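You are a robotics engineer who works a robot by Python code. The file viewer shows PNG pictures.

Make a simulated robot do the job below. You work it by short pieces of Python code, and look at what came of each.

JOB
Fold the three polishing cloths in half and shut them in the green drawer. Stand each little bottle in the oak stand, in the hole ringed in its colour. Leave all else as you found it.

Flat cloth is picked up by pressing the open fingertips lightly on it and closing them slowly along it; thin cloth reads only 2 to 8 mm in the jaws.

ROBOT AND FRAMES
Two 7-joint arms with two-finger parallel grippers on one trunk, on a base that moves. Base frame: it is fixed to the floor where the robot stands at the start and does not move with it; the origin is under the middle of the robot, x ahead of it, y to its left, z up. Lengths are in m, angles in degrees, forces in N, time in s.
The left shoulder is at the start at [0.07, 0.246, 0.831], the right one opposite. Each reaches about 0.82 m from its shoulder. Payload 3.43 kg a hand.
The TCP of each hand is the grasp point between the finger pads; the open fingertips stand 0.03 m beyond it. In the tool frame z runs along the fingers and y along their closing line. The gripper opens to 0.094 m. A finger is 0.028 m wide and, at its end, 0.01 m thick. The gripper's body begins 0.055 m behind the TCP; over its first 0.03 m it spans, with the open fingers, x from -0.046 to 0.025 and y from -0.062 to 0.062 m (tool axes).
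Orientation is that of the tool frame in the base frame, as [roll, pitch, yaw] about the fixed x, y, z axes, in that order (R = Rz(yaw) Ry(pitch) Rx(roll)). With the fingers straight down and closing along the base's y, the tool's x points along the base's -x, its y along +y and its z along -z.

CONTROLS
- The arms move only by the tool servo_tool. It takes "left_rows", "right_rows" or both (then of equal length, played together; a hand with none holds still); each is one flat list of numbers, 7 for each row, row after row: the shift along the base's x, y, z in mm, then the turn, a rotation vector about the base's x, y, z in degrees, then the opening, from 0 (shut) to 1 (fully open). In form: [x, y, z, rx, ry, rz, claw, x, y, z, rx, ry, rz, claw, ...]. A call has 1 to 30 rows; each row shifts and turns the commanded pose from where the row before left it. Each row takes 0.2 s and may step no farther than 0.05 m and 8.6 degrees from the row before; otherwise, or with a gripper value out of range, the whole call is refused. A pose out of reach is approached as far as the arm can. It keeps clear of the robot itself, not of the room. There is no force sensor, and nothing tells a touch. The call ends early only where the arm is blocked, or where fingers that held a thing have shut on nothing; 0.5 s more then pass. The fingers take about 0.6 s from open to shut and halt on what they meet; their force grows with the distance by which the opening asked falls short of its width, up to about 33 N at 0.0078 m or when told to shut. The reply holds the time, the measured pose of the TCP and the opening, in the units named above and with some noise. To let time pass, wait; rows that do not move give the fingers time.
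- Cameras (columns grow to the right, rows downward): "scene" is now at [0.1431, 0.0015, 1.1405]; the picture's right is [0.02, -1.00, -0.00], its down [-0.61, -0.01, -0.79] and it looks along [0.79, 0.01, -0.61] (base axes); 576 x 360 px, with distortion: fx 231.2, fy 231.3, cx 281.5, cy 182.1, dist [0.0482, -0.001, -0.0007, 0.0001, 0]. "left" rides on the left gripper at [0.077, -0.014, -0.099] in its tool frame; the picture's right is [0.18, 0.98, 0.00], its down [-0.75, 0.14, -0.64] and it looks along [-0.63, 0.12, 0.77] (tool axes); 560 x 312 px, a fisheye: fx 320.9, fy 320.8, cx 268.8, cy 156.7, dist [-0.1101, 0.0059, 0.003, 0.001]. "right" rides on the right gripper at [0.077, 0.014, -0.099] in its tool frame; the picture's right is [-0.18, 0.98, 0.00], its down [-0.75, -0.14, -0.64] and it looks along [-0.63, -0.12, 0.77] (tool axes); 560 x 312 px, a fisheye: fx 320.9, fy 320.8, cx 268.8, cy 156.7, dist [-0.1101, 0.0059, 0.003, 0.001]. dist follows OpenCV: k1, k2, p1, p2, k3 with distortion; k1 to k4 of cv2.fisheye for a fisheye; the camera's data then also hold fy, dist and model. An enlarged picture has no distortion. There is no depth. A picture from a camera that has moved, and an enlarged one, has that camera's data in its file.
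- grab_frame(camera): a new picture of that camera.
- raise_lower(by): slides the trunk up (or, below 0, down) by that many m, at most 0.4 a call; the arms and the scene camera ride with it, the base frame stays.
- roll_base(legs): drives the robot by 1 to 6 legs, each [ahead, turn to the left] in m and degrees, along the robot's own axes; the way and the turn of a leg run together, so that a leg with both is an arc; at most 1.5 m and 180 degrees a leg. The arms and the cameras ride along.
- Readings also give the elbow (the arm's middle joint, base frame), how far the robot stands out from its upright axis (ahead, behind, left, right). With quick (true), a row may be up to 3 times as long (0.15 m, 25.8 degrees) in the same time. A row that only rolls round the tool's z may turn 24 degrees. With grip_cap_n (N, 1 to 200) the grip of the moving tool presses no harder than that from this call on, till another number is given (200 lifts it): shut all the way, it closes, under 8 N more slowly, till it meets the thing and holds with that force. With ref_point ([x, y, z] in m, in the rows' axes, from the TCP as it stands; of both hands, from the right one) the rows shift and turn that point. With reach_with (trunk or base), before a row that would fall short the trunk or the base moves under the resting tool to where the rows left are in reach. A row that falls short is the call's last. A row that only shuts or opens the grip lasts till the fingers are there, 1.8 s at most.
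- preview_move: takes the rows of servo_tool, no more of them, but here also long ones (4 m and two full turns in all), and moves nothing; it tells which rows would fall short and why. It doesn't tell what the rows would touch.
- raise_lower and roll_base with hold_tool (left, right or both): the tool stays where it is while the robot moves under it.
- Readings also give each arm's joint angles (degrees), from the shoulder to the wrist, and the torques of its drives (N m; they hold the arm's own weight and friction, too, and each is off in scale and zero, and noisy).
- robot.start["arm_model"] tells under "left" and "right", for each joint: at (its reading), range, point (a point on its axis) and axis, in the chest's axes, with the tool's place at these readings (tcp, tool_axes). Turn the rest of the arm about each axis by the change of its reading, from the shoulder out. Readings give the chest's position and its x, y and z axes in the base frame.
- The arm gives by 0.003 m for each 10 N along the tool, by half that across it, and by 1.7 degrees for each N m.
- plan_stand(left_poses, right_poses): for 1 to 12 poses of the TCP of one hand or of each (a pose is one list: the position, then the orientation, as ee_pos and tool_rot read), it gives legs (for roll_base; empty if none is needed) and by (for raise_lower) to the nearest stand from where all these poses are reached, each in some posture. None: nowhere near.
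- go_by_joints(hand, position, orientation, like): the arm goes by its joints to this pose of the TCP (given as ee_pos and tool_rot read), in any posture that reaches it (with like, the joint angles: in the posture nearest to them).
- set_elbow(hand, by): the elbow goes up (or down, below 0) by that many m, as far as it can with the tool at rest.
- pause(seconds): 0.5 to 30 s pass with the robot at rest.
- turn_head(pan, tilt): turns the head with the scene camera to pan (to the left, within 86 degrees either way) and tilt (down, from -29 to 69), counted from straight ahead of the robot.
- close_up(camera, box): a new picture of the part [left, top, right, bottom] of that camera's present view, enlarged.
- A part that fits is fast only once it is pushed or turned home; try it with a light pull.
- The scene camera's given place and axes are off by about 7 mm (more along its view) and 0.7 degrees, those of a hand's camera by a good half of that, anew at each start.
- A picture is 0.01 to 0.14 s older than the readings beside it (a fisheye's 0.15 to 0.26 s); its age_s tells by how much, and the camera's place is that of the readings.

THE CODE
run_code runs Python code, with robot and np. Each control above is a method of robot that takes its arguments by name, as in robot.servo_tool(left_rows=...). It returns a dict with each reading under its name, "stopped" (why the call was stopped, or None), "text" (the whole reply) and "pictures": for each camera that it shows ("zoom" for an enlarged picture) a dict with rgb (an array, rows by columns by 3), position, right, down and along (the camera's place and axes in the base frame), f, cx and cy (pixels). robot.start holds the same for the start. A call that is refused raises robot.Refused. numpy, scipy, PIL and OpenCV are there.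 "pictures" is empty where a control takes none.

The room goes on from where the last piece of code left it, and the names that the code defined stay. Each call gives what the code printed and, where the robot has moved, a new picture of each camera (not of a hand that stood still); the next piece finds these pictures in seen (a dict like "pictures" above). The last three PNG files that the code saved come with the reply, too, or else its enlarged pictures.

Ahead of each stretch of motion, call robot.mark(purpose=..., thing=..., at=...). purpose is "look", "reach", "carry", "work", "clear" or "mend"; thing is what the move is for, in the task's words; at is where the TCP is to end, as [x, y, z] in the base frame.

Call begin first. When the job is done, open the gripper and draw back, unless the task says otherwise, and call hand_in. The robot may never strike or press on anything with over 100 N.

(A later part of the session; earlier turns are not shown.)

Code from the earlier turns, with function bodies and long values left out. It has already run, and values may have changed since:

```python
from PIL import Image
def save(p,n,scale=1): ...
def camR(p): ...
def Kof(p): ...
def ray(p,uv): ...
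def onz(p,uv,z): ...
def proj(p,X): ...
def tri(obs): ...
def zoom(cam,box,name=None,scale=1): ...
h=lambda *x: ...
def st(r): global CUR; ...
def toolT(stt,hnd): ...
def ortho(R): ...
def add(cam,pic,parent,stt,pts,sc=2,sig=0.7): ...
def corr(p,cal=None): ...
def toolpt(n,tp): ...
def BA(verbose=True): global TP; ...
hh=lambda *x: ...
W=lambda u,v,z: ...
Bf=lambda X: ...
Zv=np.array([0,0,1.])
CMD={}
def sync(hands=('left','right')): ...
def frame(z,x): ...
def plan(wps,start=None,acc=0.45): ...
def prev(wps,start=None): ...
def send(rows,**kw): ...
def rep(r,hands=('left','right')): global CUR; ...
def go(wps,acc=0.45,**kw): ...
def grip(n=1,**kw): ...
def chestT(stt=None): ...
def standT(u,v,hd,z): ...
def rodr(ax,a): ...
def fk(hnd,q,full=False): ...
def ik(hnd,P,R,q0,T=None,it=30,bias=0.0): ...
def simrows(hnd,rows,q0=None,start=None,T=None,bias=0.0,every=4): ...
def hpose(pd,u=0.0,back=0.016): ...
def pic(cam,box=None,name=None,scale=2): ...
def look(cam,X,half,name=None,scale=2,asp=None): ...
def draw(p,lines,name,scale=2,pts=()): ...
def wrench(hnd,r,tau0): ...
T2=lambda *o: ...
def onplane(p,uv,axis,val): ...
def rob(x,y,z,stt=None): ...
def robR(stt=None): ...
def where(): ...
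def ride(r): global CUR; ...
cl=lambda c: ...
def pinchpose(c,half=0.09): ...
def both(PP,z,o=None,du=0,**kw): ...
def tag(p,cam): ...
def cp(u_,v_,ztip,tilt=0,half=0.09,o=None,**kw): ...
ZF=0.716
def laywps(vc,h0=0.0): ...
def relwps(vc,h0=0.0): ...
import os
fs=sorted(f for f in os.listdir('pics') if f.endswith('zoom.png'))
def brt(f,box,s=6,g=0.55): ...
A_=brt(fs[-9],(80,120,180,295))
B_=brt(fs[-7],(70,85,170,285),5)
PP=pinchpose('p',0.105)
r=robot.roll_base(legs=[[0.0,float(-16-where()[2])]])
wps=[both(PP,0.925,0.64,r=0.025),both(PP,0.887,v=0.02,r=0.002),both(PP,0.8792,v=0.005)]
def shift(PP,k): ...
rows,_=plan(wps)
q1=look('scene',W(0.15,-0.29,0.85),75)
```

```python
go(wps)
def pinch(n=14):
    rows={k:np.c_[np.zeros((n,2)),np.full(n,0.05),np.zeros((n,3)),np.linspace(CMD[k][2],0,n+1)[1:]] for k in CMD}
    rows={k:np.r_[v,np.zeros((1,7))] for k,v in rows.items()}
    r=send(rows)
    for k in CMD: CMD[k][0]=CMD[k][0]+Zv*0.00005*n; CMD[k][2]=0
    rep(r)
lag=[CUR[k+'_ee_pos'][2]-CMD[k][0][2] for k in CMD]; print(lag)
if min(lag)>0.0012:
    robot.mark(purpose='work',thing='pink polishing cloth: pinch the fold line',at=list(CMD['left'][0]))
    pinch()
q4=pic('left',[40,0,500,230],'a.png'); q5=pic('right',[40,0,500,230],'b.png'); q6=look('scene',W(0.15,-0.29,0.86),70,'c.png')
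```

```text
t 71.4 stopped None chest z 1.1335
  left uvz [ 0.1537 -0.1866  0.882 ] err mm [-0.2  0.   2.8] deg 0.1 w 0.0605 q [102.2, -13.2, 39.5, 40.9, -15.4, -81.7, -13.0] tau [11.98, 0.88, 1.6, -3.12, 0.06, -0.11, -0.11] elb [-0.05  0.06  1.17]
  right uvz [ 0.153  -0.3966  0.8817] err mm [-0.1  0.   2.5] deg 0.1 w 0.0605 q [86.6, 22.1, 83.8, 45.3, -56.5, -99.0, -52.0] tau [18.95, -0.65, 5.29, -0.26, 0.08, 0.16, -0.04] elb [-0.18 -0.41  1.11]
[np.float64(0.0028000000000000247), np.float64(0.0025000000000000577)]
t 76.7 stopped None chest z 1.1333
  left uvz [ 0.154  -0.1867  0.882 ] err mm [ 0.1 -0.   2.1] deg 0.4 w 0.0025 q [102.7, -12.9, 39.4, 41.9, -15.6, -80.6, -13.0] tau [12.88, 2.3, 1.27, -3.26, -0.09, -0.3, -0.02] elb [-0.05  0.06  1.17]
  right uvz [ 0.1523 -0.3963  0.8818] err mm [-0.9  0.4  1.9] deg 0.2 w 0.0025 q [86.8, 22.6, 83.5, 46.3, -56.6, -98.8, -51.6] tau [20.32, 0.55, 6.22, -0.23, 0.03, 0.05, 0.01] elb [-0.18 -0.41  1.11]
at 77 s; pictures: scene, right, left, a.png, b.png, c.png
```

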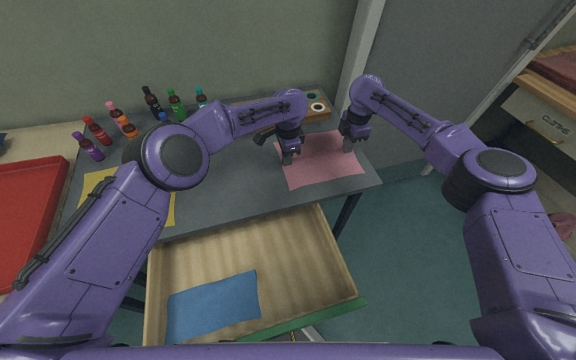

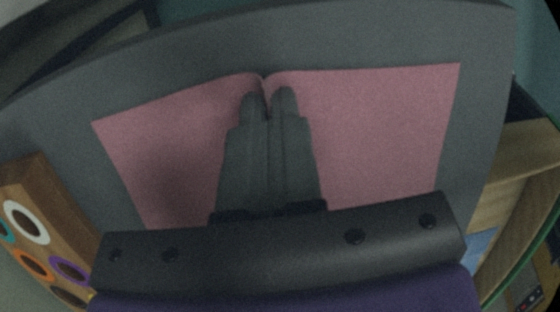

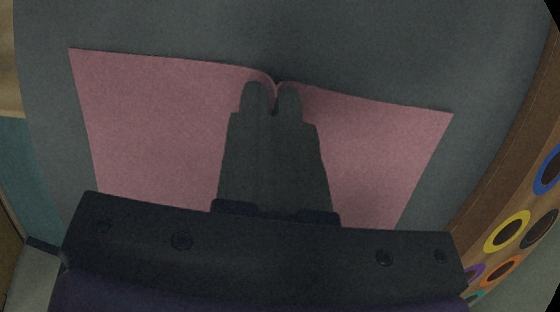

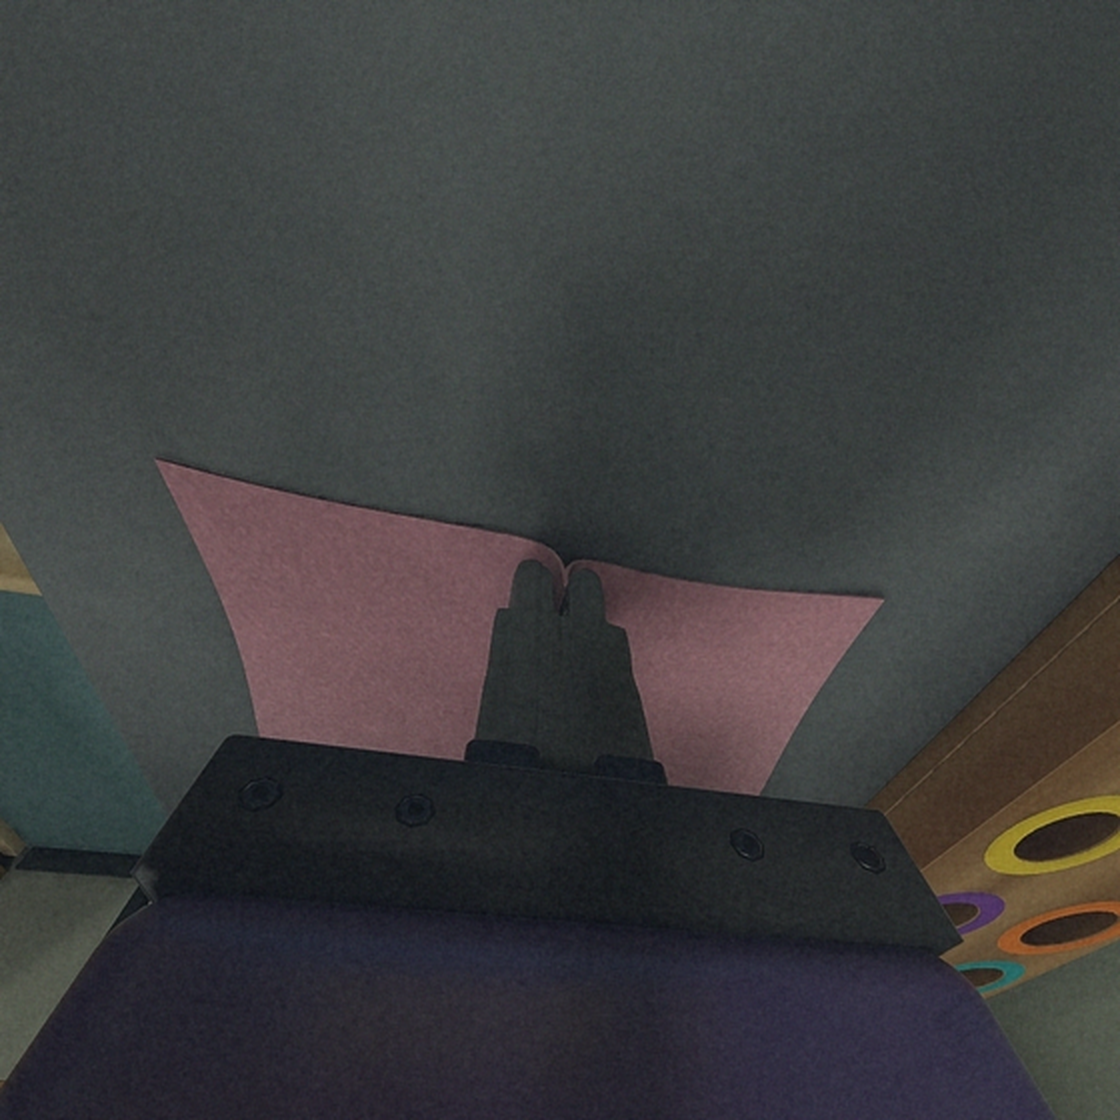

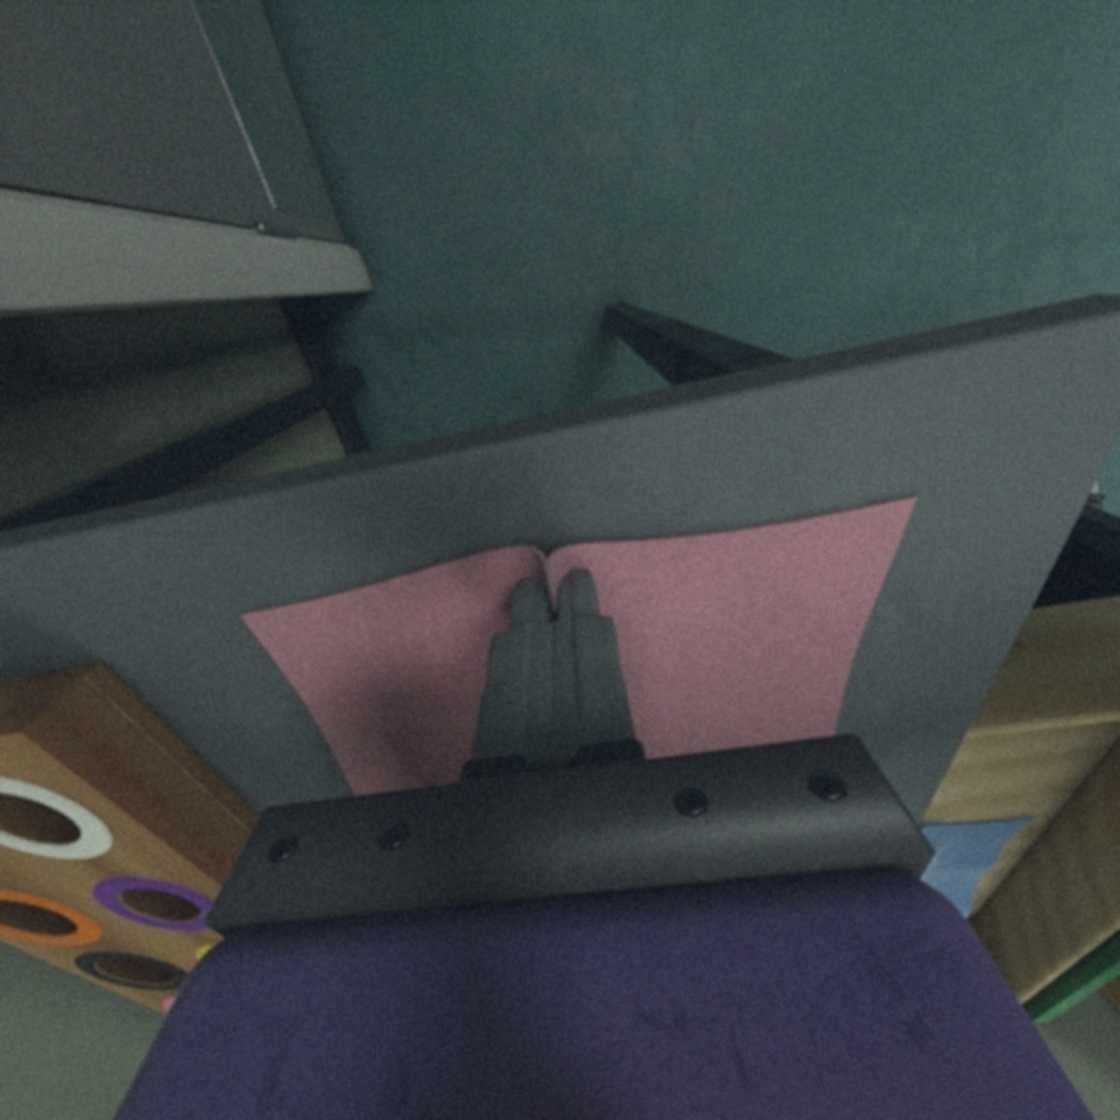

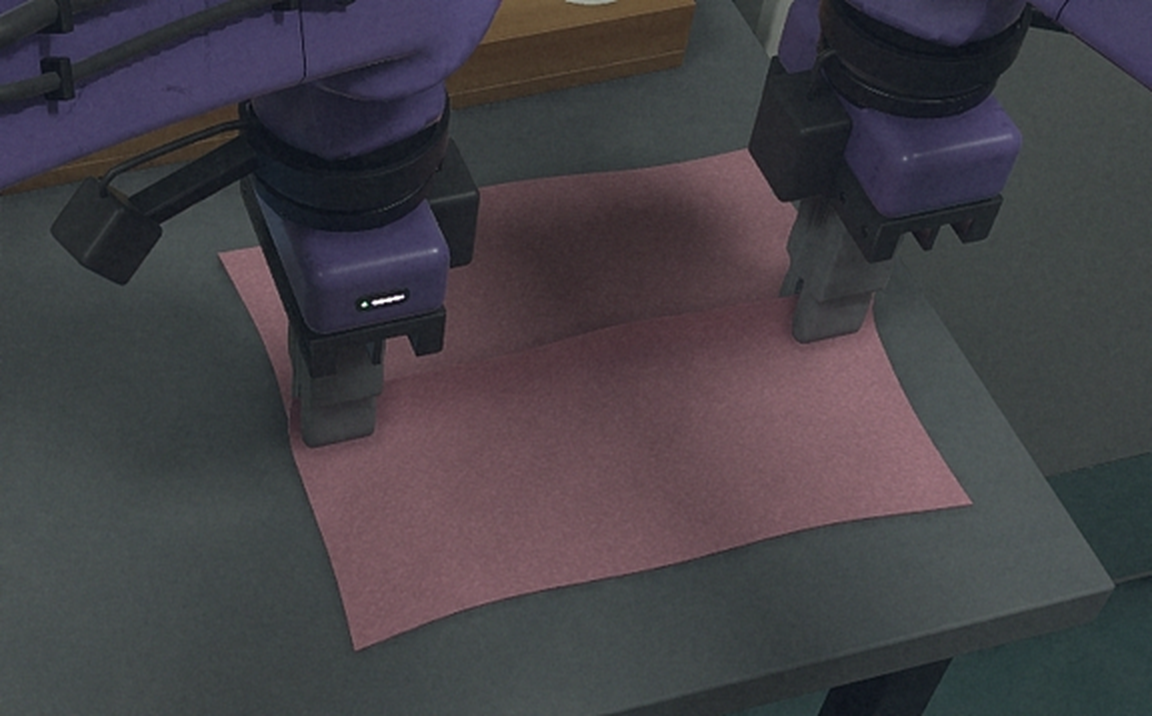

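```python
sl,sr=tag(seen['left'],'left'),tag(seen['right'],'right')
print('L',onplane(sl,(69,47),2,0.849),onplane(sl,(453,113),2,0.849),'R',onplane(sr,(460,62),2,0.849),onplane(sr,(92,123),2,0.849))
HF=0.1055
def laywps(vc,h0=0.0):
    z=ZF+h0
    return [cp(-0.236,vc,z+0.112,-33,HF,v=0.02),cp(-0.234,vc,z+0.096,-34,HF,v=0.01,r=0.005),cp(-0.214,vc,z+0.085,-38,HF,v=0.012,r=0.008),cp(-0.184,vc,z+0.064,-42,HF,v=0.012,r=0.008),cp(-0.164,vc,z+0.047,-41,HF,v=0.012,r=0.008),cp(-0.143,vc,z+0.033,-35,HF,v=0.012,r=0.008),cp(-0.127,vc,z+0.020,-28,HF,v=0.012)]
def relwps(vc,h0=0.0):
    z=ZF+h0
    return [cp(-0.126,vc,z+0.022,-27,HF,0.36,g=0.12),cp(-0.112,vc,z+0.057,-15,HF,0.40,v=0.015,r=0.015),cp(-0.10,vc,0.86,0,HF,0.5,v=0.035,r=0.04)]
vc=-0.101
wps=[both(PP,0.97,0,v=0.02,r=0.03),cp(0.10,-0.275,0.985,0,HF,v=0.025,r=0.03),cp(-0.13,vc,0.965,-24,HF,v=0.03,r=0.05),cp(-0.195,vc,0.86,-33,HF,v=0.025,r=0.02)]
L_=laywps(vc)
pv=prev(wps+L_)
rows,_=plan(wps+L_+relwps(vc)); simrows('left',rows['left']); simrows('right',rows['right'])
if 'every row is in reach' in pv['text']:
    robot.mark(purpose='work',thing='pink polishing cloth: fold it by lifting its middle line',at=list(wps[1]['left'][0]))
    rows,cur=plan(wps+L_[:1])
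    n1=9
    r=send({k:v[:] for k,v in rows.items()}) if False else None
```

```text
L [ 0.0501 -0.1621  0.849 ] [ 0.2554 -0.1658  0.849 ] R [ 0.0493 -0.4137  0.849 ] [ 0.2551 -0.4129  0.849 ]
38 rows; every row is in reach
0 [ 0.15 -0.19  0.89] [103. -13.  40.  41. -15. -82. -13.] 0.0 [-0.05  0.06  1.17]
4 [ 0.15 -0.18  0.97] [113. -11.  43.  46. -10. -89.  -9.] 0.0 [-0.06  0.07  1.22]
8 [ 0.07 -0.14  1.01] [130.   1.  46.  78.  -9. -82.  -3.] 0.0 [-0.07  0.14  1.31]
12 [-0.02 -0.07  1.  ] [139.  15.  46. 105.  -8. -76.  -2.] 0.0 [-0.08  0.21  1.34]
16 [-0.12 -0.    0.98] [143.  26.  43. 126.  -8. -71.  -2.] 0.0 [-0.09  0.28  1.34]
20 [-0.17  0.    0.9 ] [130.  22.  40. 131. -16. -55.  -6.] 0.0 [-0.05  0.25  1.29]
24 [-0.22  0.    0.85] [122.  15.  38. 133. -24. -41.  -6.] 0.0 [-0.03  0.2   1.27]
28 [-0.19  0.    0.82] [113.  19.  37. 122. -21. -50. -13.] 0.0 [-0.02  0.22  1.22]
32 [-0.15  0.    0.79] [106.  20.  36. 112. -18. -57. -17.] 0.0 [-0.01  0.22  1.19]
36 [-0.11  0.    0.76] [110.  15.  32. 112. -29. -45. -15.] 0.0 [-0.01  0.2   1.21]
40 [-0.11  0.    0.78] [117.  12.  30. 118. -34. -39. -10.] 0.0 [-0.02  0.19  1.24]
44 [-0.1   0.    0.88] [147.   3.  33. 135. -38. -31.   4.] 0.0 [-0.12  0.17  1.36]
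45 [-0.1   0.    0.89] [149.   3.  34. 136. -38. -31.   5.] 0.0 [-0.13  0.17  1.37]
0 [ 0.15 -0.4   0.89] [  87.   22.   84.   46.  -56. -100.  -51.] 0.0 [-0.18 -0.41  1.12]
4 [ 0.15 -0.39  0.97] [  95.   25.   85.   51.  -49. -110.  -44.] 0.0 [-0.19 -0.42  1.15]
8 [ 0.07 -0.36  1.01] [ 103.   38.   82.   79.  -39. -117.  -26.] 0.0 [-0.24 -0.47  1.19]
12 [-0.02 -0.28  1.  ] [ 108.   40.   76.   99.  -27. -119.   -8.] 0.0 [-0.25 -0.48  1.2 ]
16 [-0.12 -0.21  0.98] [ 109.   39.   73.  114.  -20. -115.    4.] 0.0 [-0.24 -0.47  1.21]
20 [-0.17 -0.21  0.9 ] [  99.   40.   69.  120.  -29. -108.    3.] 0.0 [-0.24 -0.48  1.16]
24 [-0.22 -0.21  0.85] [  91.   42.   65.  125.  -41. -101.    4.] 0.0 [-0.25 -0.49  1.13]
28 [-0.19 -0.21  0.82] [  87.   35.   65.  112.  -35. -105.   -2.] 0.0 [-0.22 -0.47  1.11]
32 [-0.15 -0.21  0.79] [  83.   29.   65.   98.  -33. -107.   -7.] 0.0 [-0.2  -0.44  1.09]
36 [-0.11 -0.21  0.76] [ 81.  30.  68.  99. -50. -98. -10.] 0.0 [-0.21 -0.44  1.08]
40 [-0.11 -0.21  0.78] [ 83.  33.  69. 105. -55. -95.  -7.] 0.0 [-0.22 -0.46  1.09]
44 [-0.1  -0.21  0.88] [ 96.  44.  73. 125. -65. -93.   3.] 0.0 [-0.25 -0.49  1.15]
45 [-0.1  -0.21  0.89] [ 97.  45.  74. 127. -65. -93.   4.] 0.0 [-0.26 -0.49  1.15]
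at 77 s; pictures: scene
```

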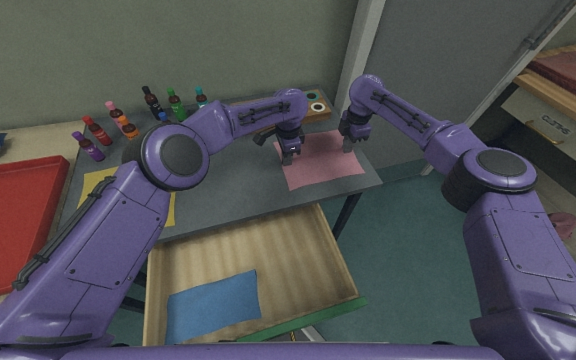

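```python
go(wps+L_[:1])
q4=pic('left',[100,0,460,230],'a.png'); q5=pic('right',[80,0,440,230],'b.png'); q6=look('scene',W(-0.22,-0.1,0.78),85,'c.png')
```

```text
t 82.4 stopped None chest z 1.1311
  left uvz [-0.2195  0.0052  0.8548] err mm [-0.3  0.7  0.8] deg 0.3 w 0.0025 q [123.8, 15.8, 39.4, 134.5, -25.0, -41.2, -4.4] tau [8.39, 0.43, 3.03, 0.09, 0.18, -0.22, -0.04] elb [-0.04  0.21  1.27]
  right uvz [-0.2196 -0.2058  0.855 ] err mm [-0.5  0.7  1. ] deg 0.4 w 0.0025 q [92.1, 43.5, 66.3, 127.1, -40.2, -102.1, 4.9] tau [12.2, 0.43, 7.24, 1.78, 0.27, -0.22, 0.07] elb [-0.25 -0.49  1.13]
at 84 s; pictures: scene, right, left, a.png, b.png, c.png
```

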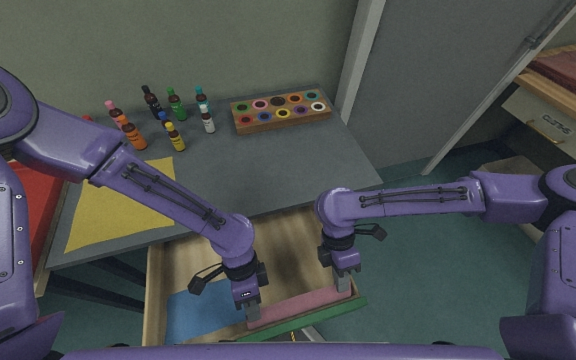

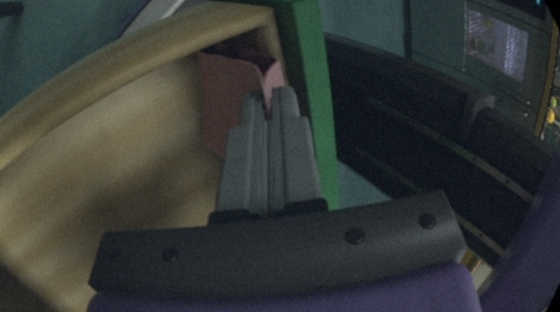

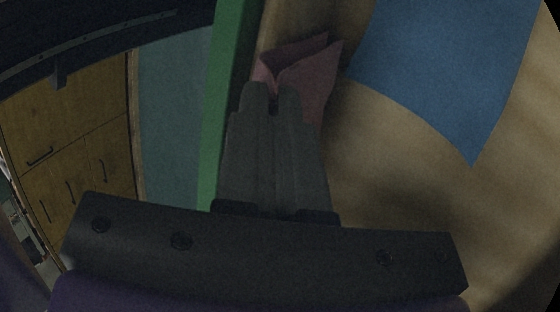

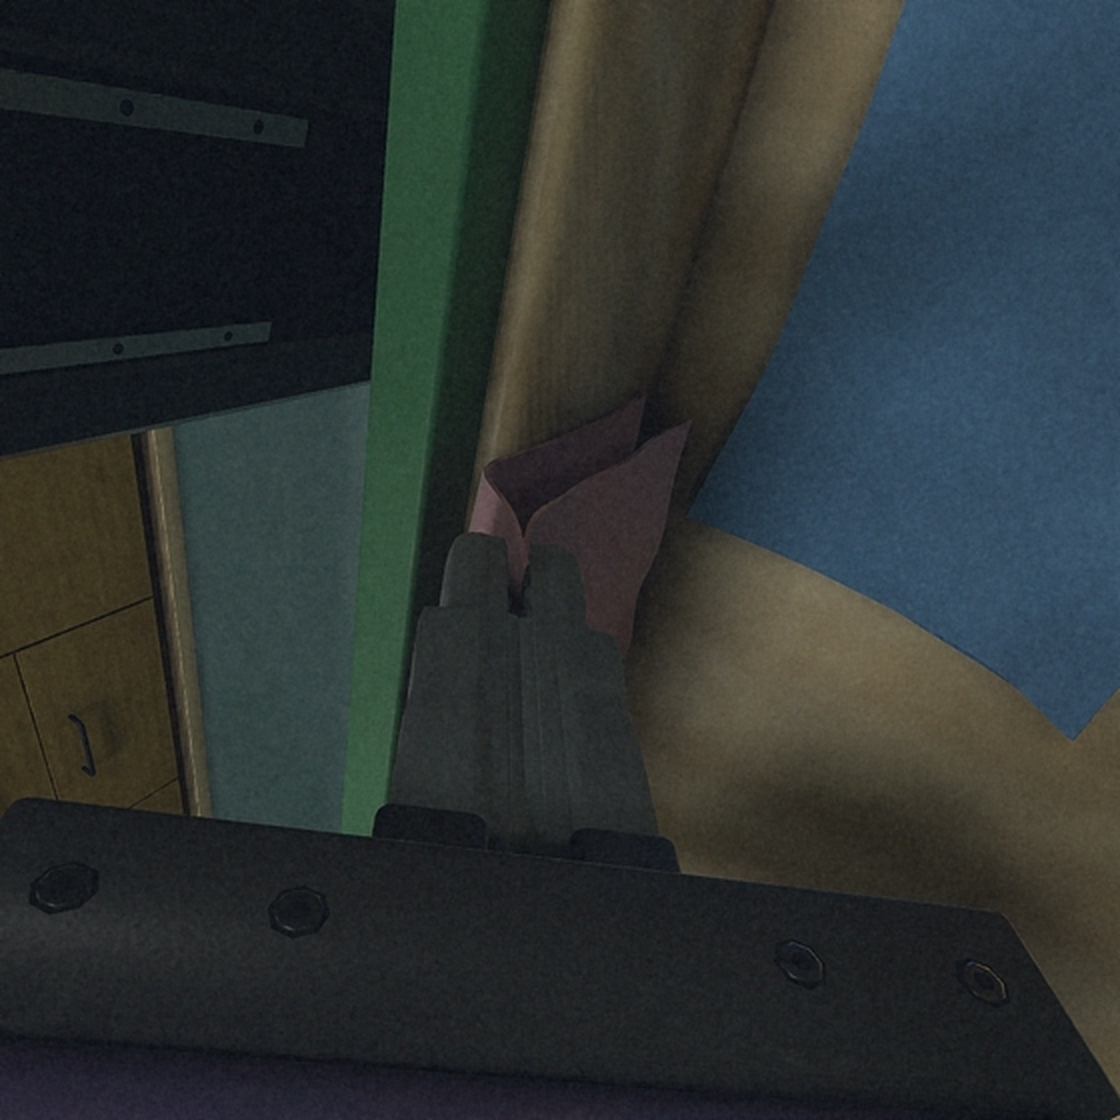

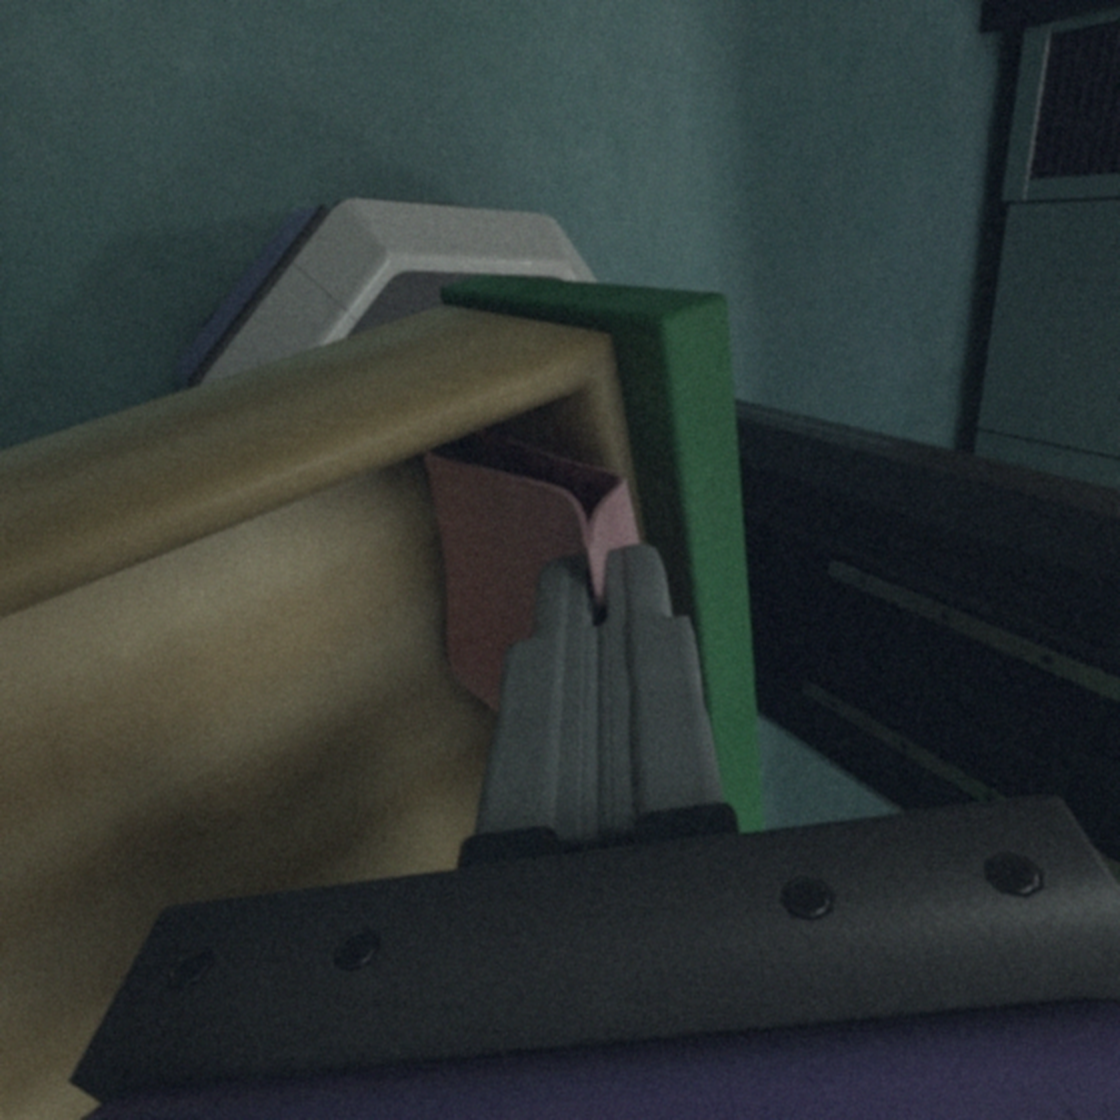

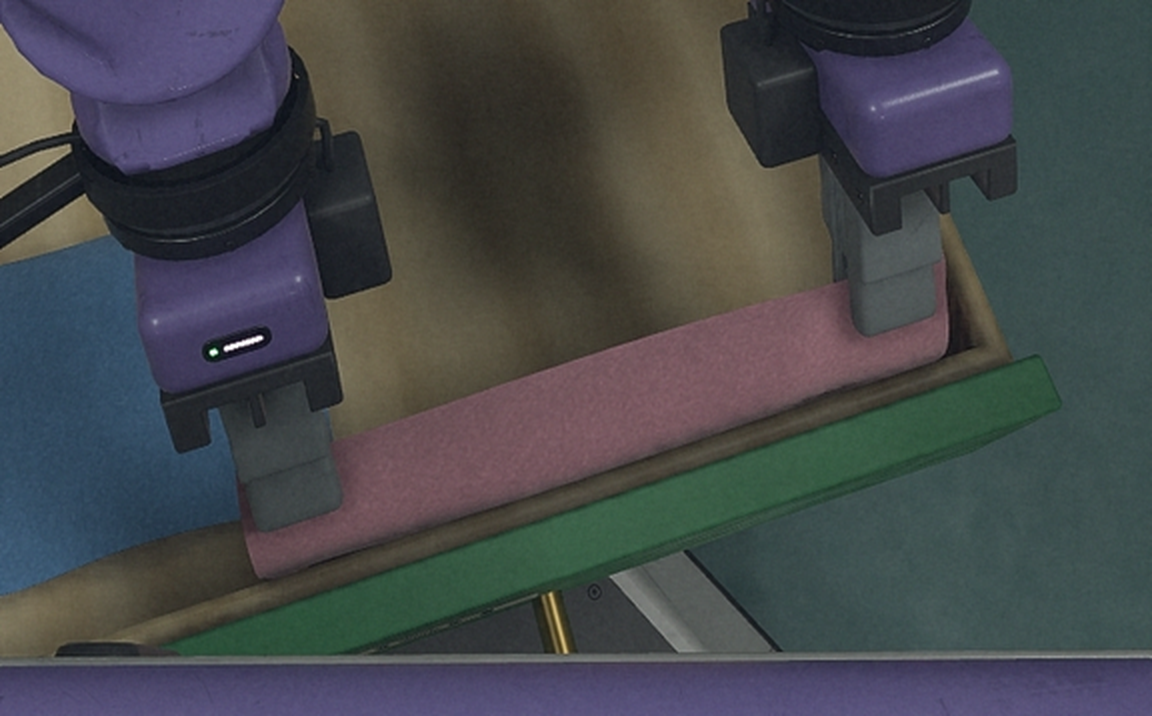

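```python
robot.mark(purpose='carry',thing='pink polishing cloth into the green drawer',at=list(L_[-1]['left'][0]))
go(L_[1:])
q4=pic('left',[60,0,400,200],'a.png'); q5=pic('right',[140,0,480,230],'b.png'); q6=look('scene',W(-0.18,-0.08,0.73),80,'c.png')
```

```text
t 87.1 stopped None chest z 1.1308
  left uvz [-0.1124  0.0048  0.7637] err mm [0.1 0.3 0.3] deg 0.1 w 0.0025 q [109.5, 15.6, 32.8, 112.7, -30.6, -45.9, -13.5] tau [10.67, -0.1, 3.28, -0.08, 0.04, -0.25, 0.04] elb [-0.01  0.2   1.2 ]
  right uvz [-0.1124 -0.2058  0.7645] err mm [0.  0.7 1.1] deg 0.3 w 0.0025 q [80.5, 30.3, 68.4, 98.8, -49.1, -98.9, -8.9] tau [15.68, 0.42, 8.23, 1.53, 0.14, -0.11, -0.04] elb [-0.21 -0.44  1.08]
at 87 s; pictures: scene, right, left, a.png, b.png, c.png
```

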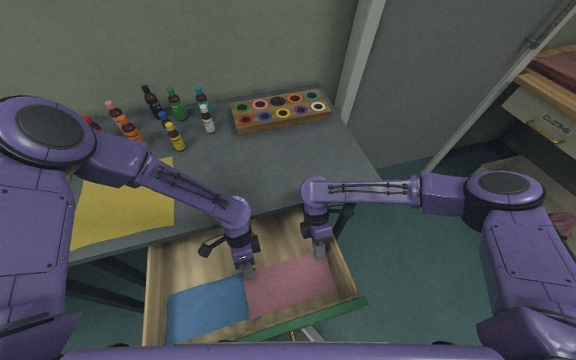

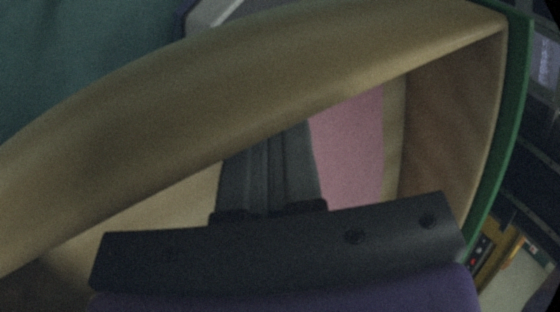

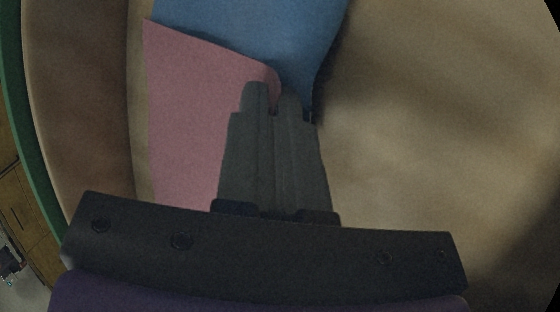

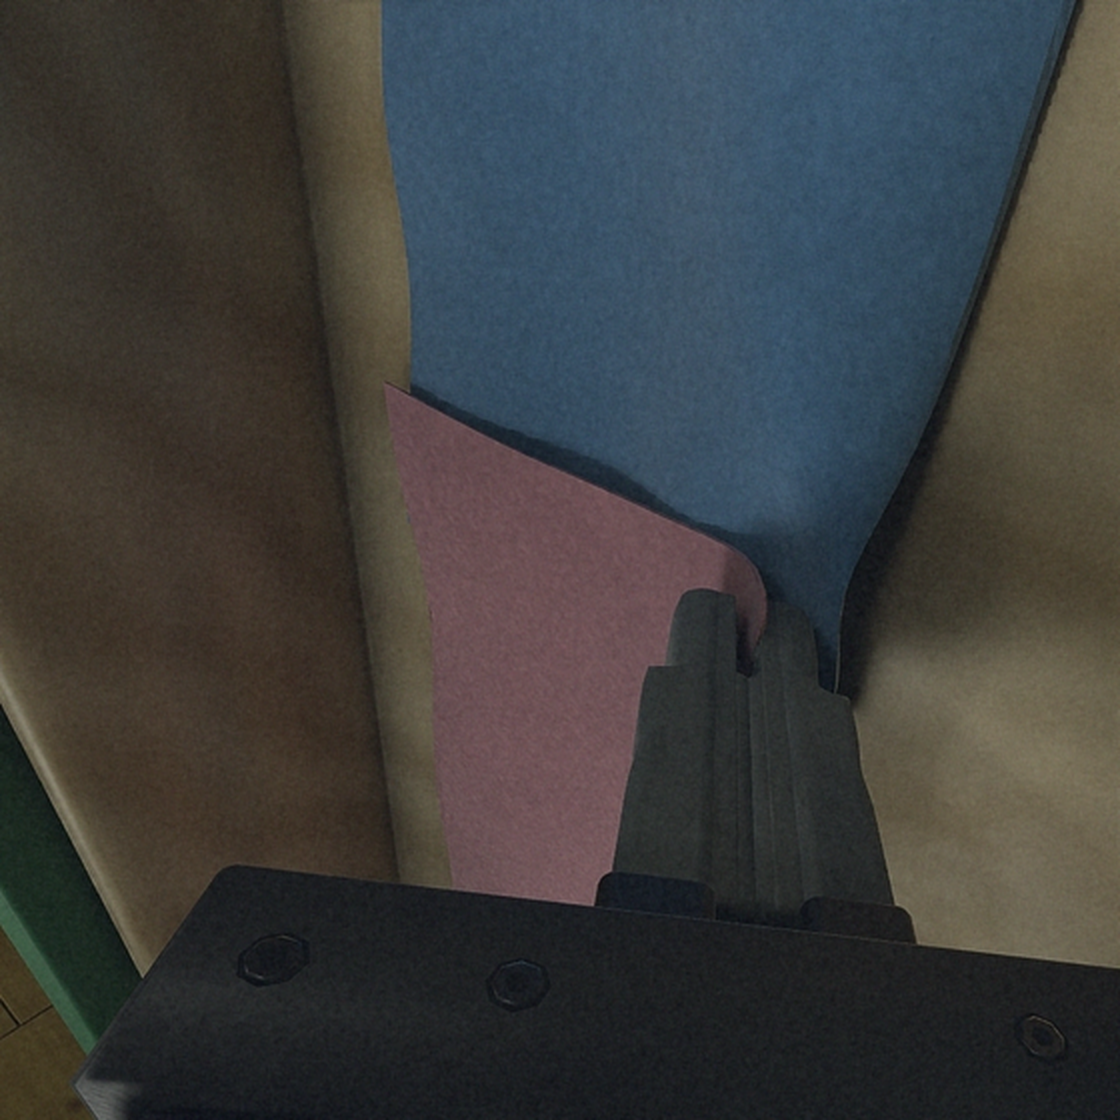

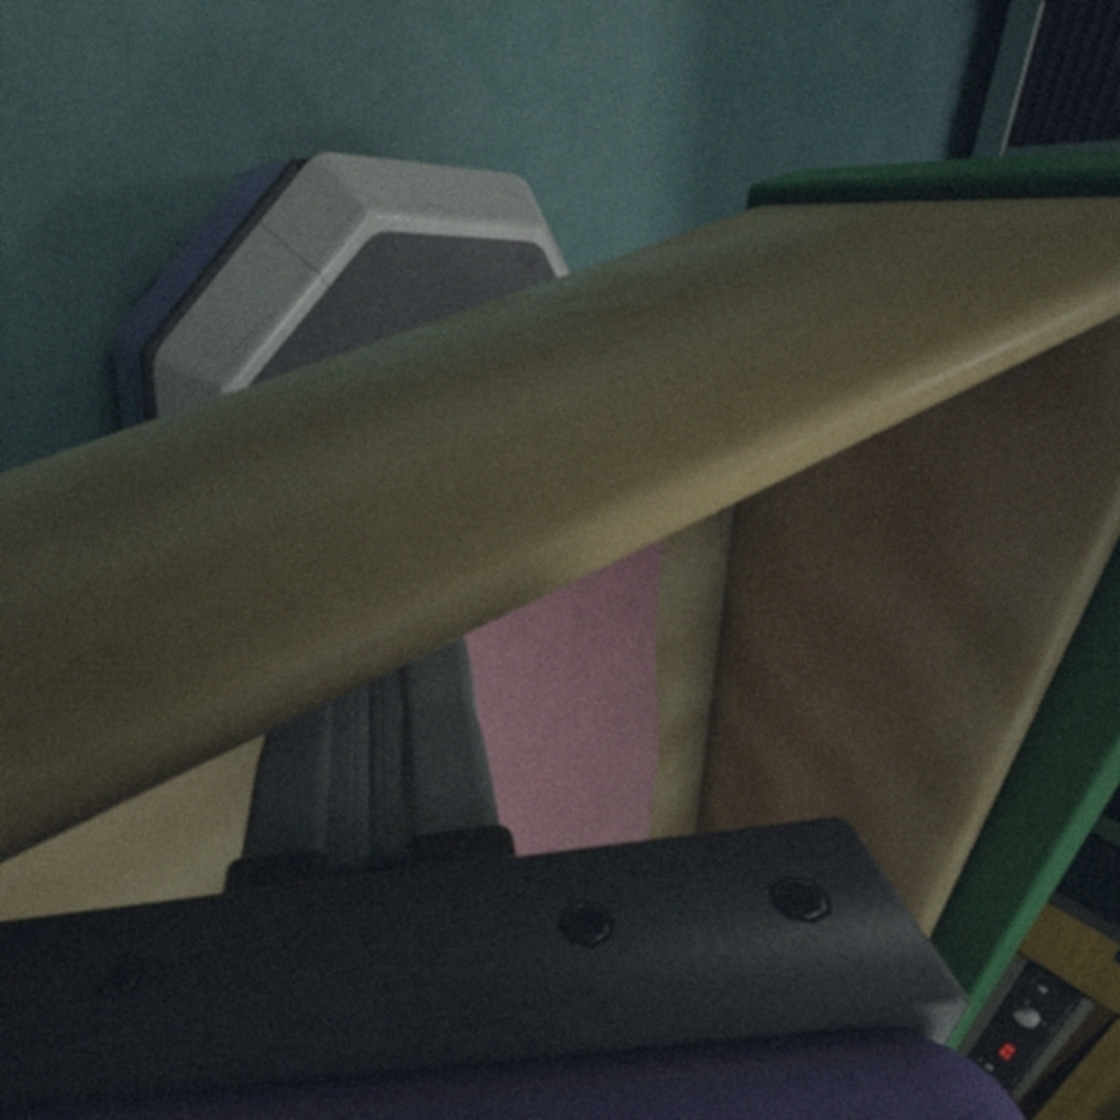

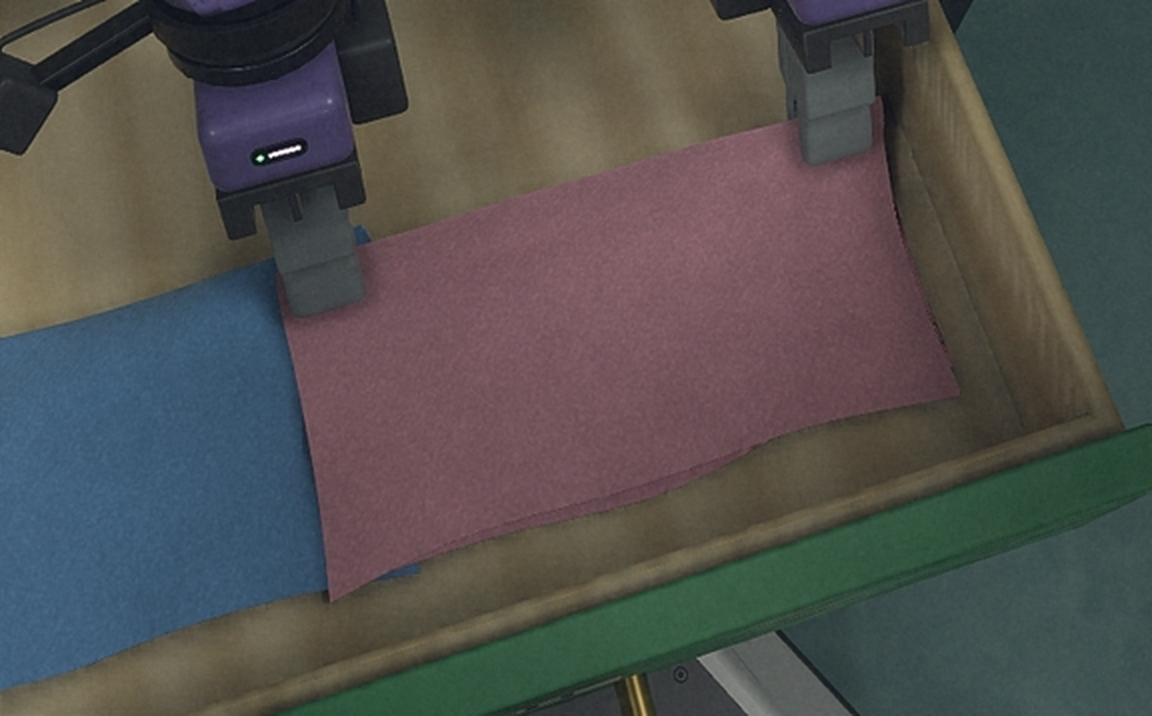

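```python
def relwps(vc,h0=0.0):
    z=ZF+h0
    return [cp(-0.126,vc,z+0.026,-27,HF,0.34,g=0.12),cp(-0.112,vc,z+0.06,-16,HF,0.40,v=0.015,r=0.015),cp(-0.085,vc,0.87,-5,HF,0.5,v=0.035,r=0.04)]
Yr=robR()[:,1]
ready=dict(left=(rob(0.48,0.105,0.99),frame(-Zv,Yr),0.64),right=(rob(0.48,-0.105,0.99),frame(-Zv,-Yr),0.64))
wps=relwps(vc)+[ready]
pv=prev(wps)
if 'every row is in reach' in pv['text']:
    robot.mark(purpose='clear',thing='pink polishing cloth',at=list(ready['left'][0]))
    go(wps)
    q6=look('scene',W(-0.18,-0.02,0.73),110,'a.png'); q4=look('left',W(-0.18,-0.1,0.73),90,'b.png')
    PY=pinchpose('y',0.105); print({k:Bf(v[0]) for k,v in PY.items()})
    robot.mark(purpose='reach',thing='yellow polishing cloth',at=list(PY['left'][0]+Zv*0.879))
    r=robot.roll_base(legs=[[0.0,float(16.3-where()[2])]]); ride(r)
    q1=look('scene',W(0.15,0.29,0.85),85); draw(q1,[],'c.png',pts=cl('y')+[v[0]+Zv*0.849 for v in PY.values()])
```

```text
14 rows; every row is in reach
t 90.6 stopped None chest z 1.1305
  left uvz [ 0.06   -0.0266  0.9904] err mm [0.3 0.6 0.4] deg 0.3 w 0.0605 q [140.0, 19.1, 39.4, 104.0, -24.3, -70.4, -20.9] tau [11.11, 0.52, 3.77, -3.79, -0.08, 0.1, -0.02] elb [-0.08  0.24  1.33]
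  right uvz [ 0.003  -0.2292  0.9912] err mm [0.1 0.1 1.2] deg 0.2 w 0.0605 q [107.5, 36.7, 78.3, 103.9, -44.2, -103.3, 7.7] tau [16.5, -0.71, 9.46, -1.4, -0.03, 0.1, 0.02] elb [-0.24 -0.47  1.2 ]
{'left': array([0.1527, 0.3936, 0.    ]), 'right': array([0.1559, 0.1836, 0.    ])}
stopped None where [-0.4278 -0.0035 16.3224] chest [0.2641, -0.2745, 1.1305] [0.1, 54.9]
at 93 s; pictures: scene, right, left, a.png, b.png, c.png
```

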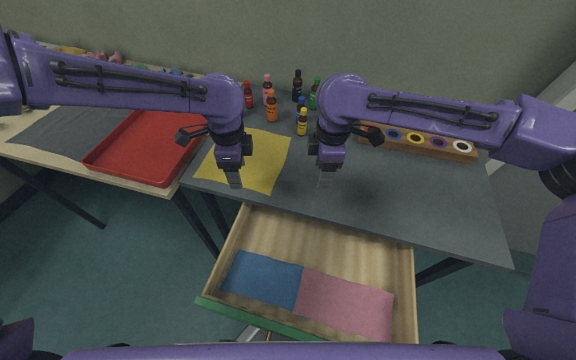

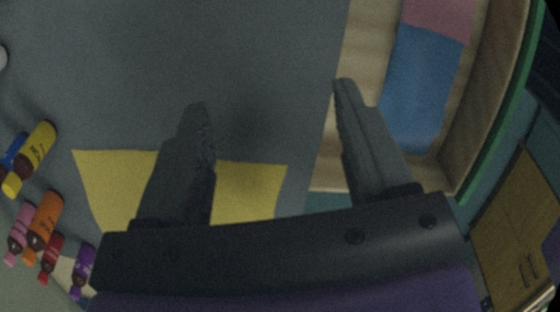

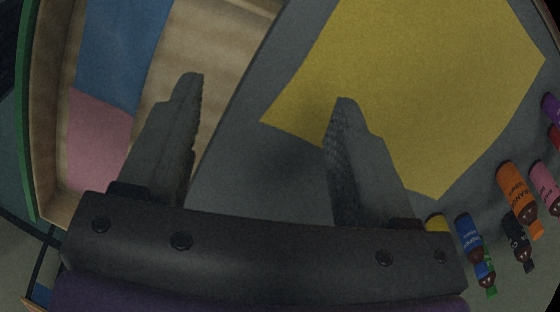

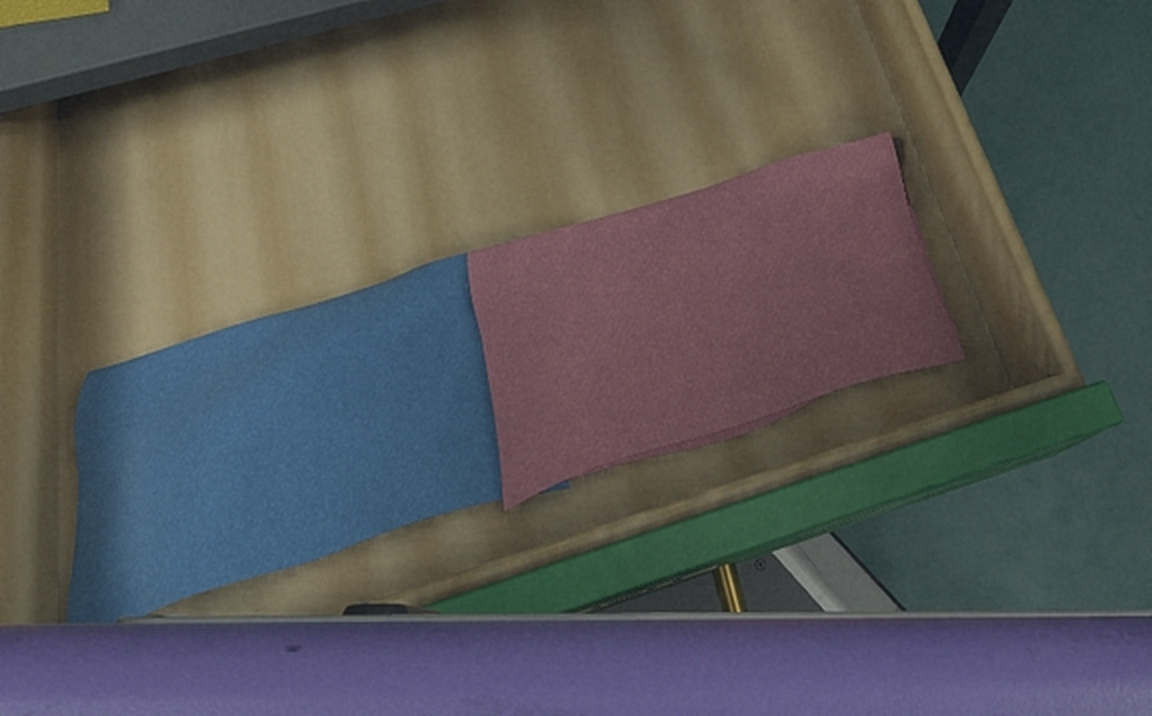

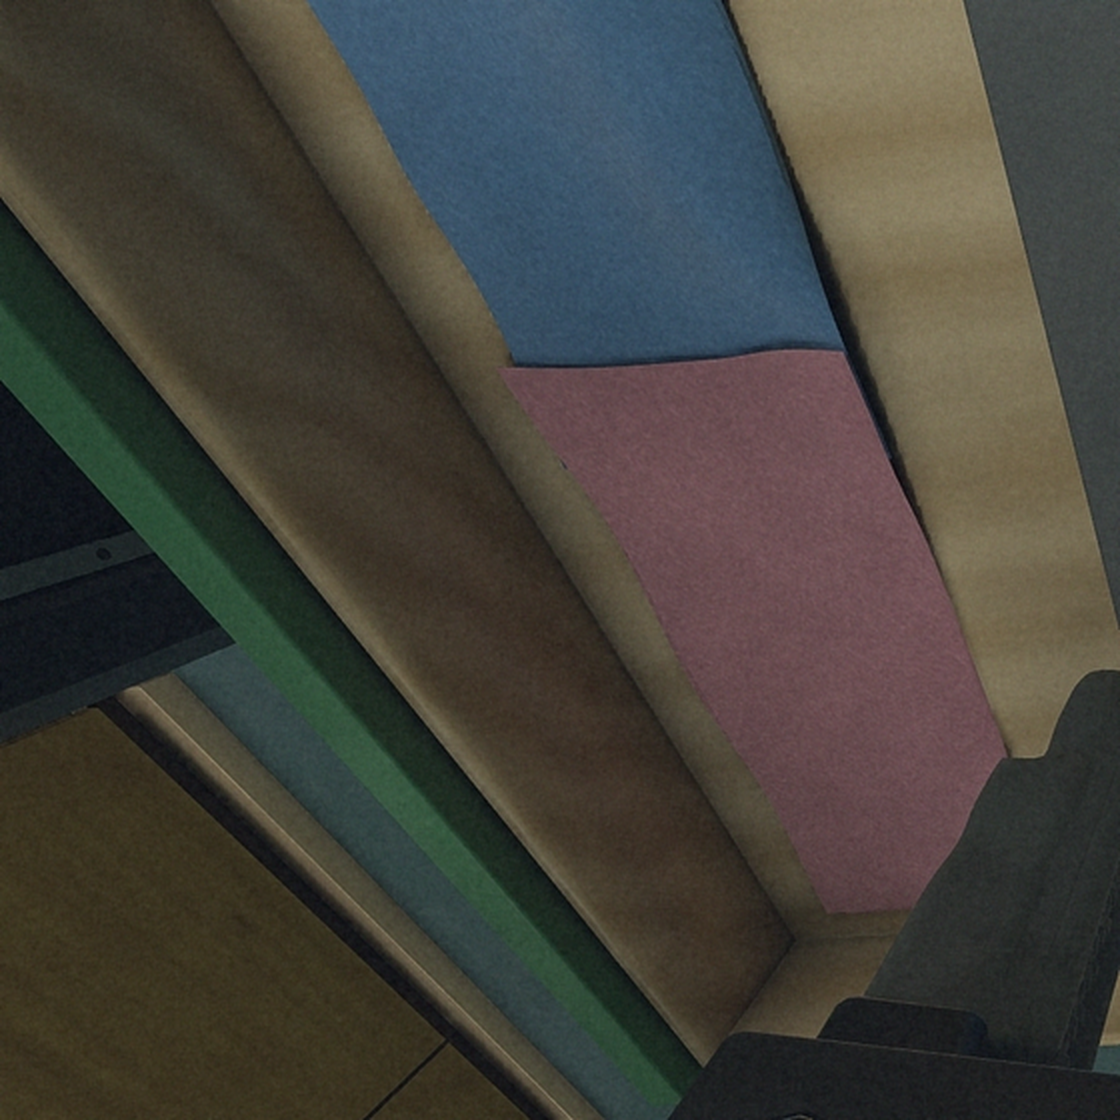

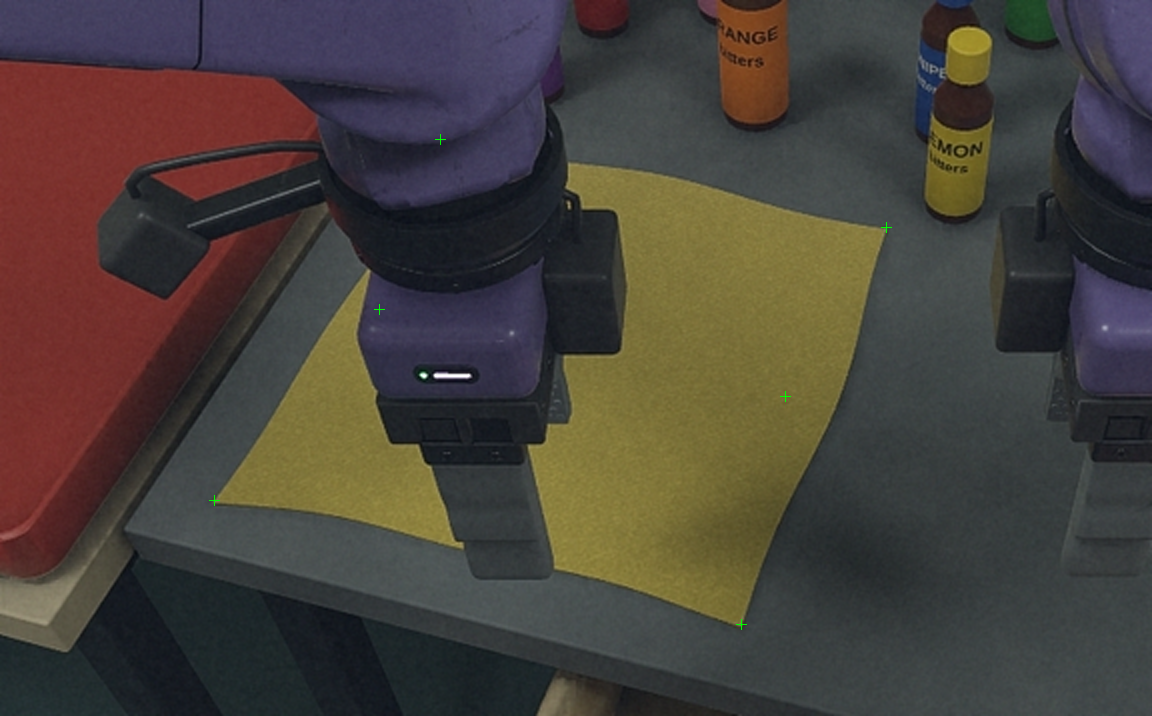

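```python
wps=[both(PY,0.925,0.64,r=0.025),both(PY,0.887,v=0.02,r=0.002),both(PY,0.8792,v=0.005)]
pv=prev(wps)
if 'every row is in reach' in pv['text']:
    go(wps)
    lag=[CUR[k+'_ee_pos'][2]-CMD[k][0][2] for k in CMD]; print(lag)
    if min(lag)>0.0012:
        robot.mark(purpose='work',thing='yellow polishing cloth: pinch the fold line',at=list(CMD['left'][0]))
        pinch()
    q6=look('scene',W(0.15,0.29,0.86),70,'c.png')
```

```text
11 rows; every row is in reach
t 95.4 stopped None chest z 1.1288
  left uvz [0.1522 0.394  0.8819] err mm [-0.5  0.5  2.7] deg 0.2 w 0.0605 q [101.8, 12.8, 41.6, 43.7, -22.9, -83.1, -63.9] tau [14.45, -0.36, 2.2, -3.36, 0.05, -0.08, -0.05] elb [-0.17  0.38  1.17]
  right uvz [0.1558 0.1836 0.8817] err mm [-0.1  0.   2.5] deg 0.1 w 0.0605 q [90.0, -3.2, 75.7, 42.8, -50.3, -96.5, 0.0] tau [17.98, -0.24, 5.48, -0.51, 0.07, 0.05, 0.08] elb [-0.03 -0.09  1.12]
[np.float64(0.0027000000000000357), np.float64(0.0025000000000000577)]
t 101.2 stopped None chest z 1.1286
  left uvz [0.1519 0.3935 0.882 ] err mm [-0.8 -0.1  2.1] deg 0.2 w 0.0025 q [102.1, 12.9, 41.5, 44.1, -22.8, -82.8, -64.0] tau [15.19, -0.19, 2.45, -3.11, -0.04, -0.02, 0.01] elb [-0.17  0.38  1.17]
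  right uvz [0.1554 0.184  0.8818] err mm [-0.6  0.4  1.9] deg 0.1 w 0.0025 q [90.1, -3.2, 75.6, 42.7, -49.9, -96.5, 0.0] tau [20.15, -0.36, 5.75, -1.72, -0.16, 0.1, 0.0] elb [-0.03 -0.09  1.12]
at 101 s; pictures: scene, right, left, c.png
```

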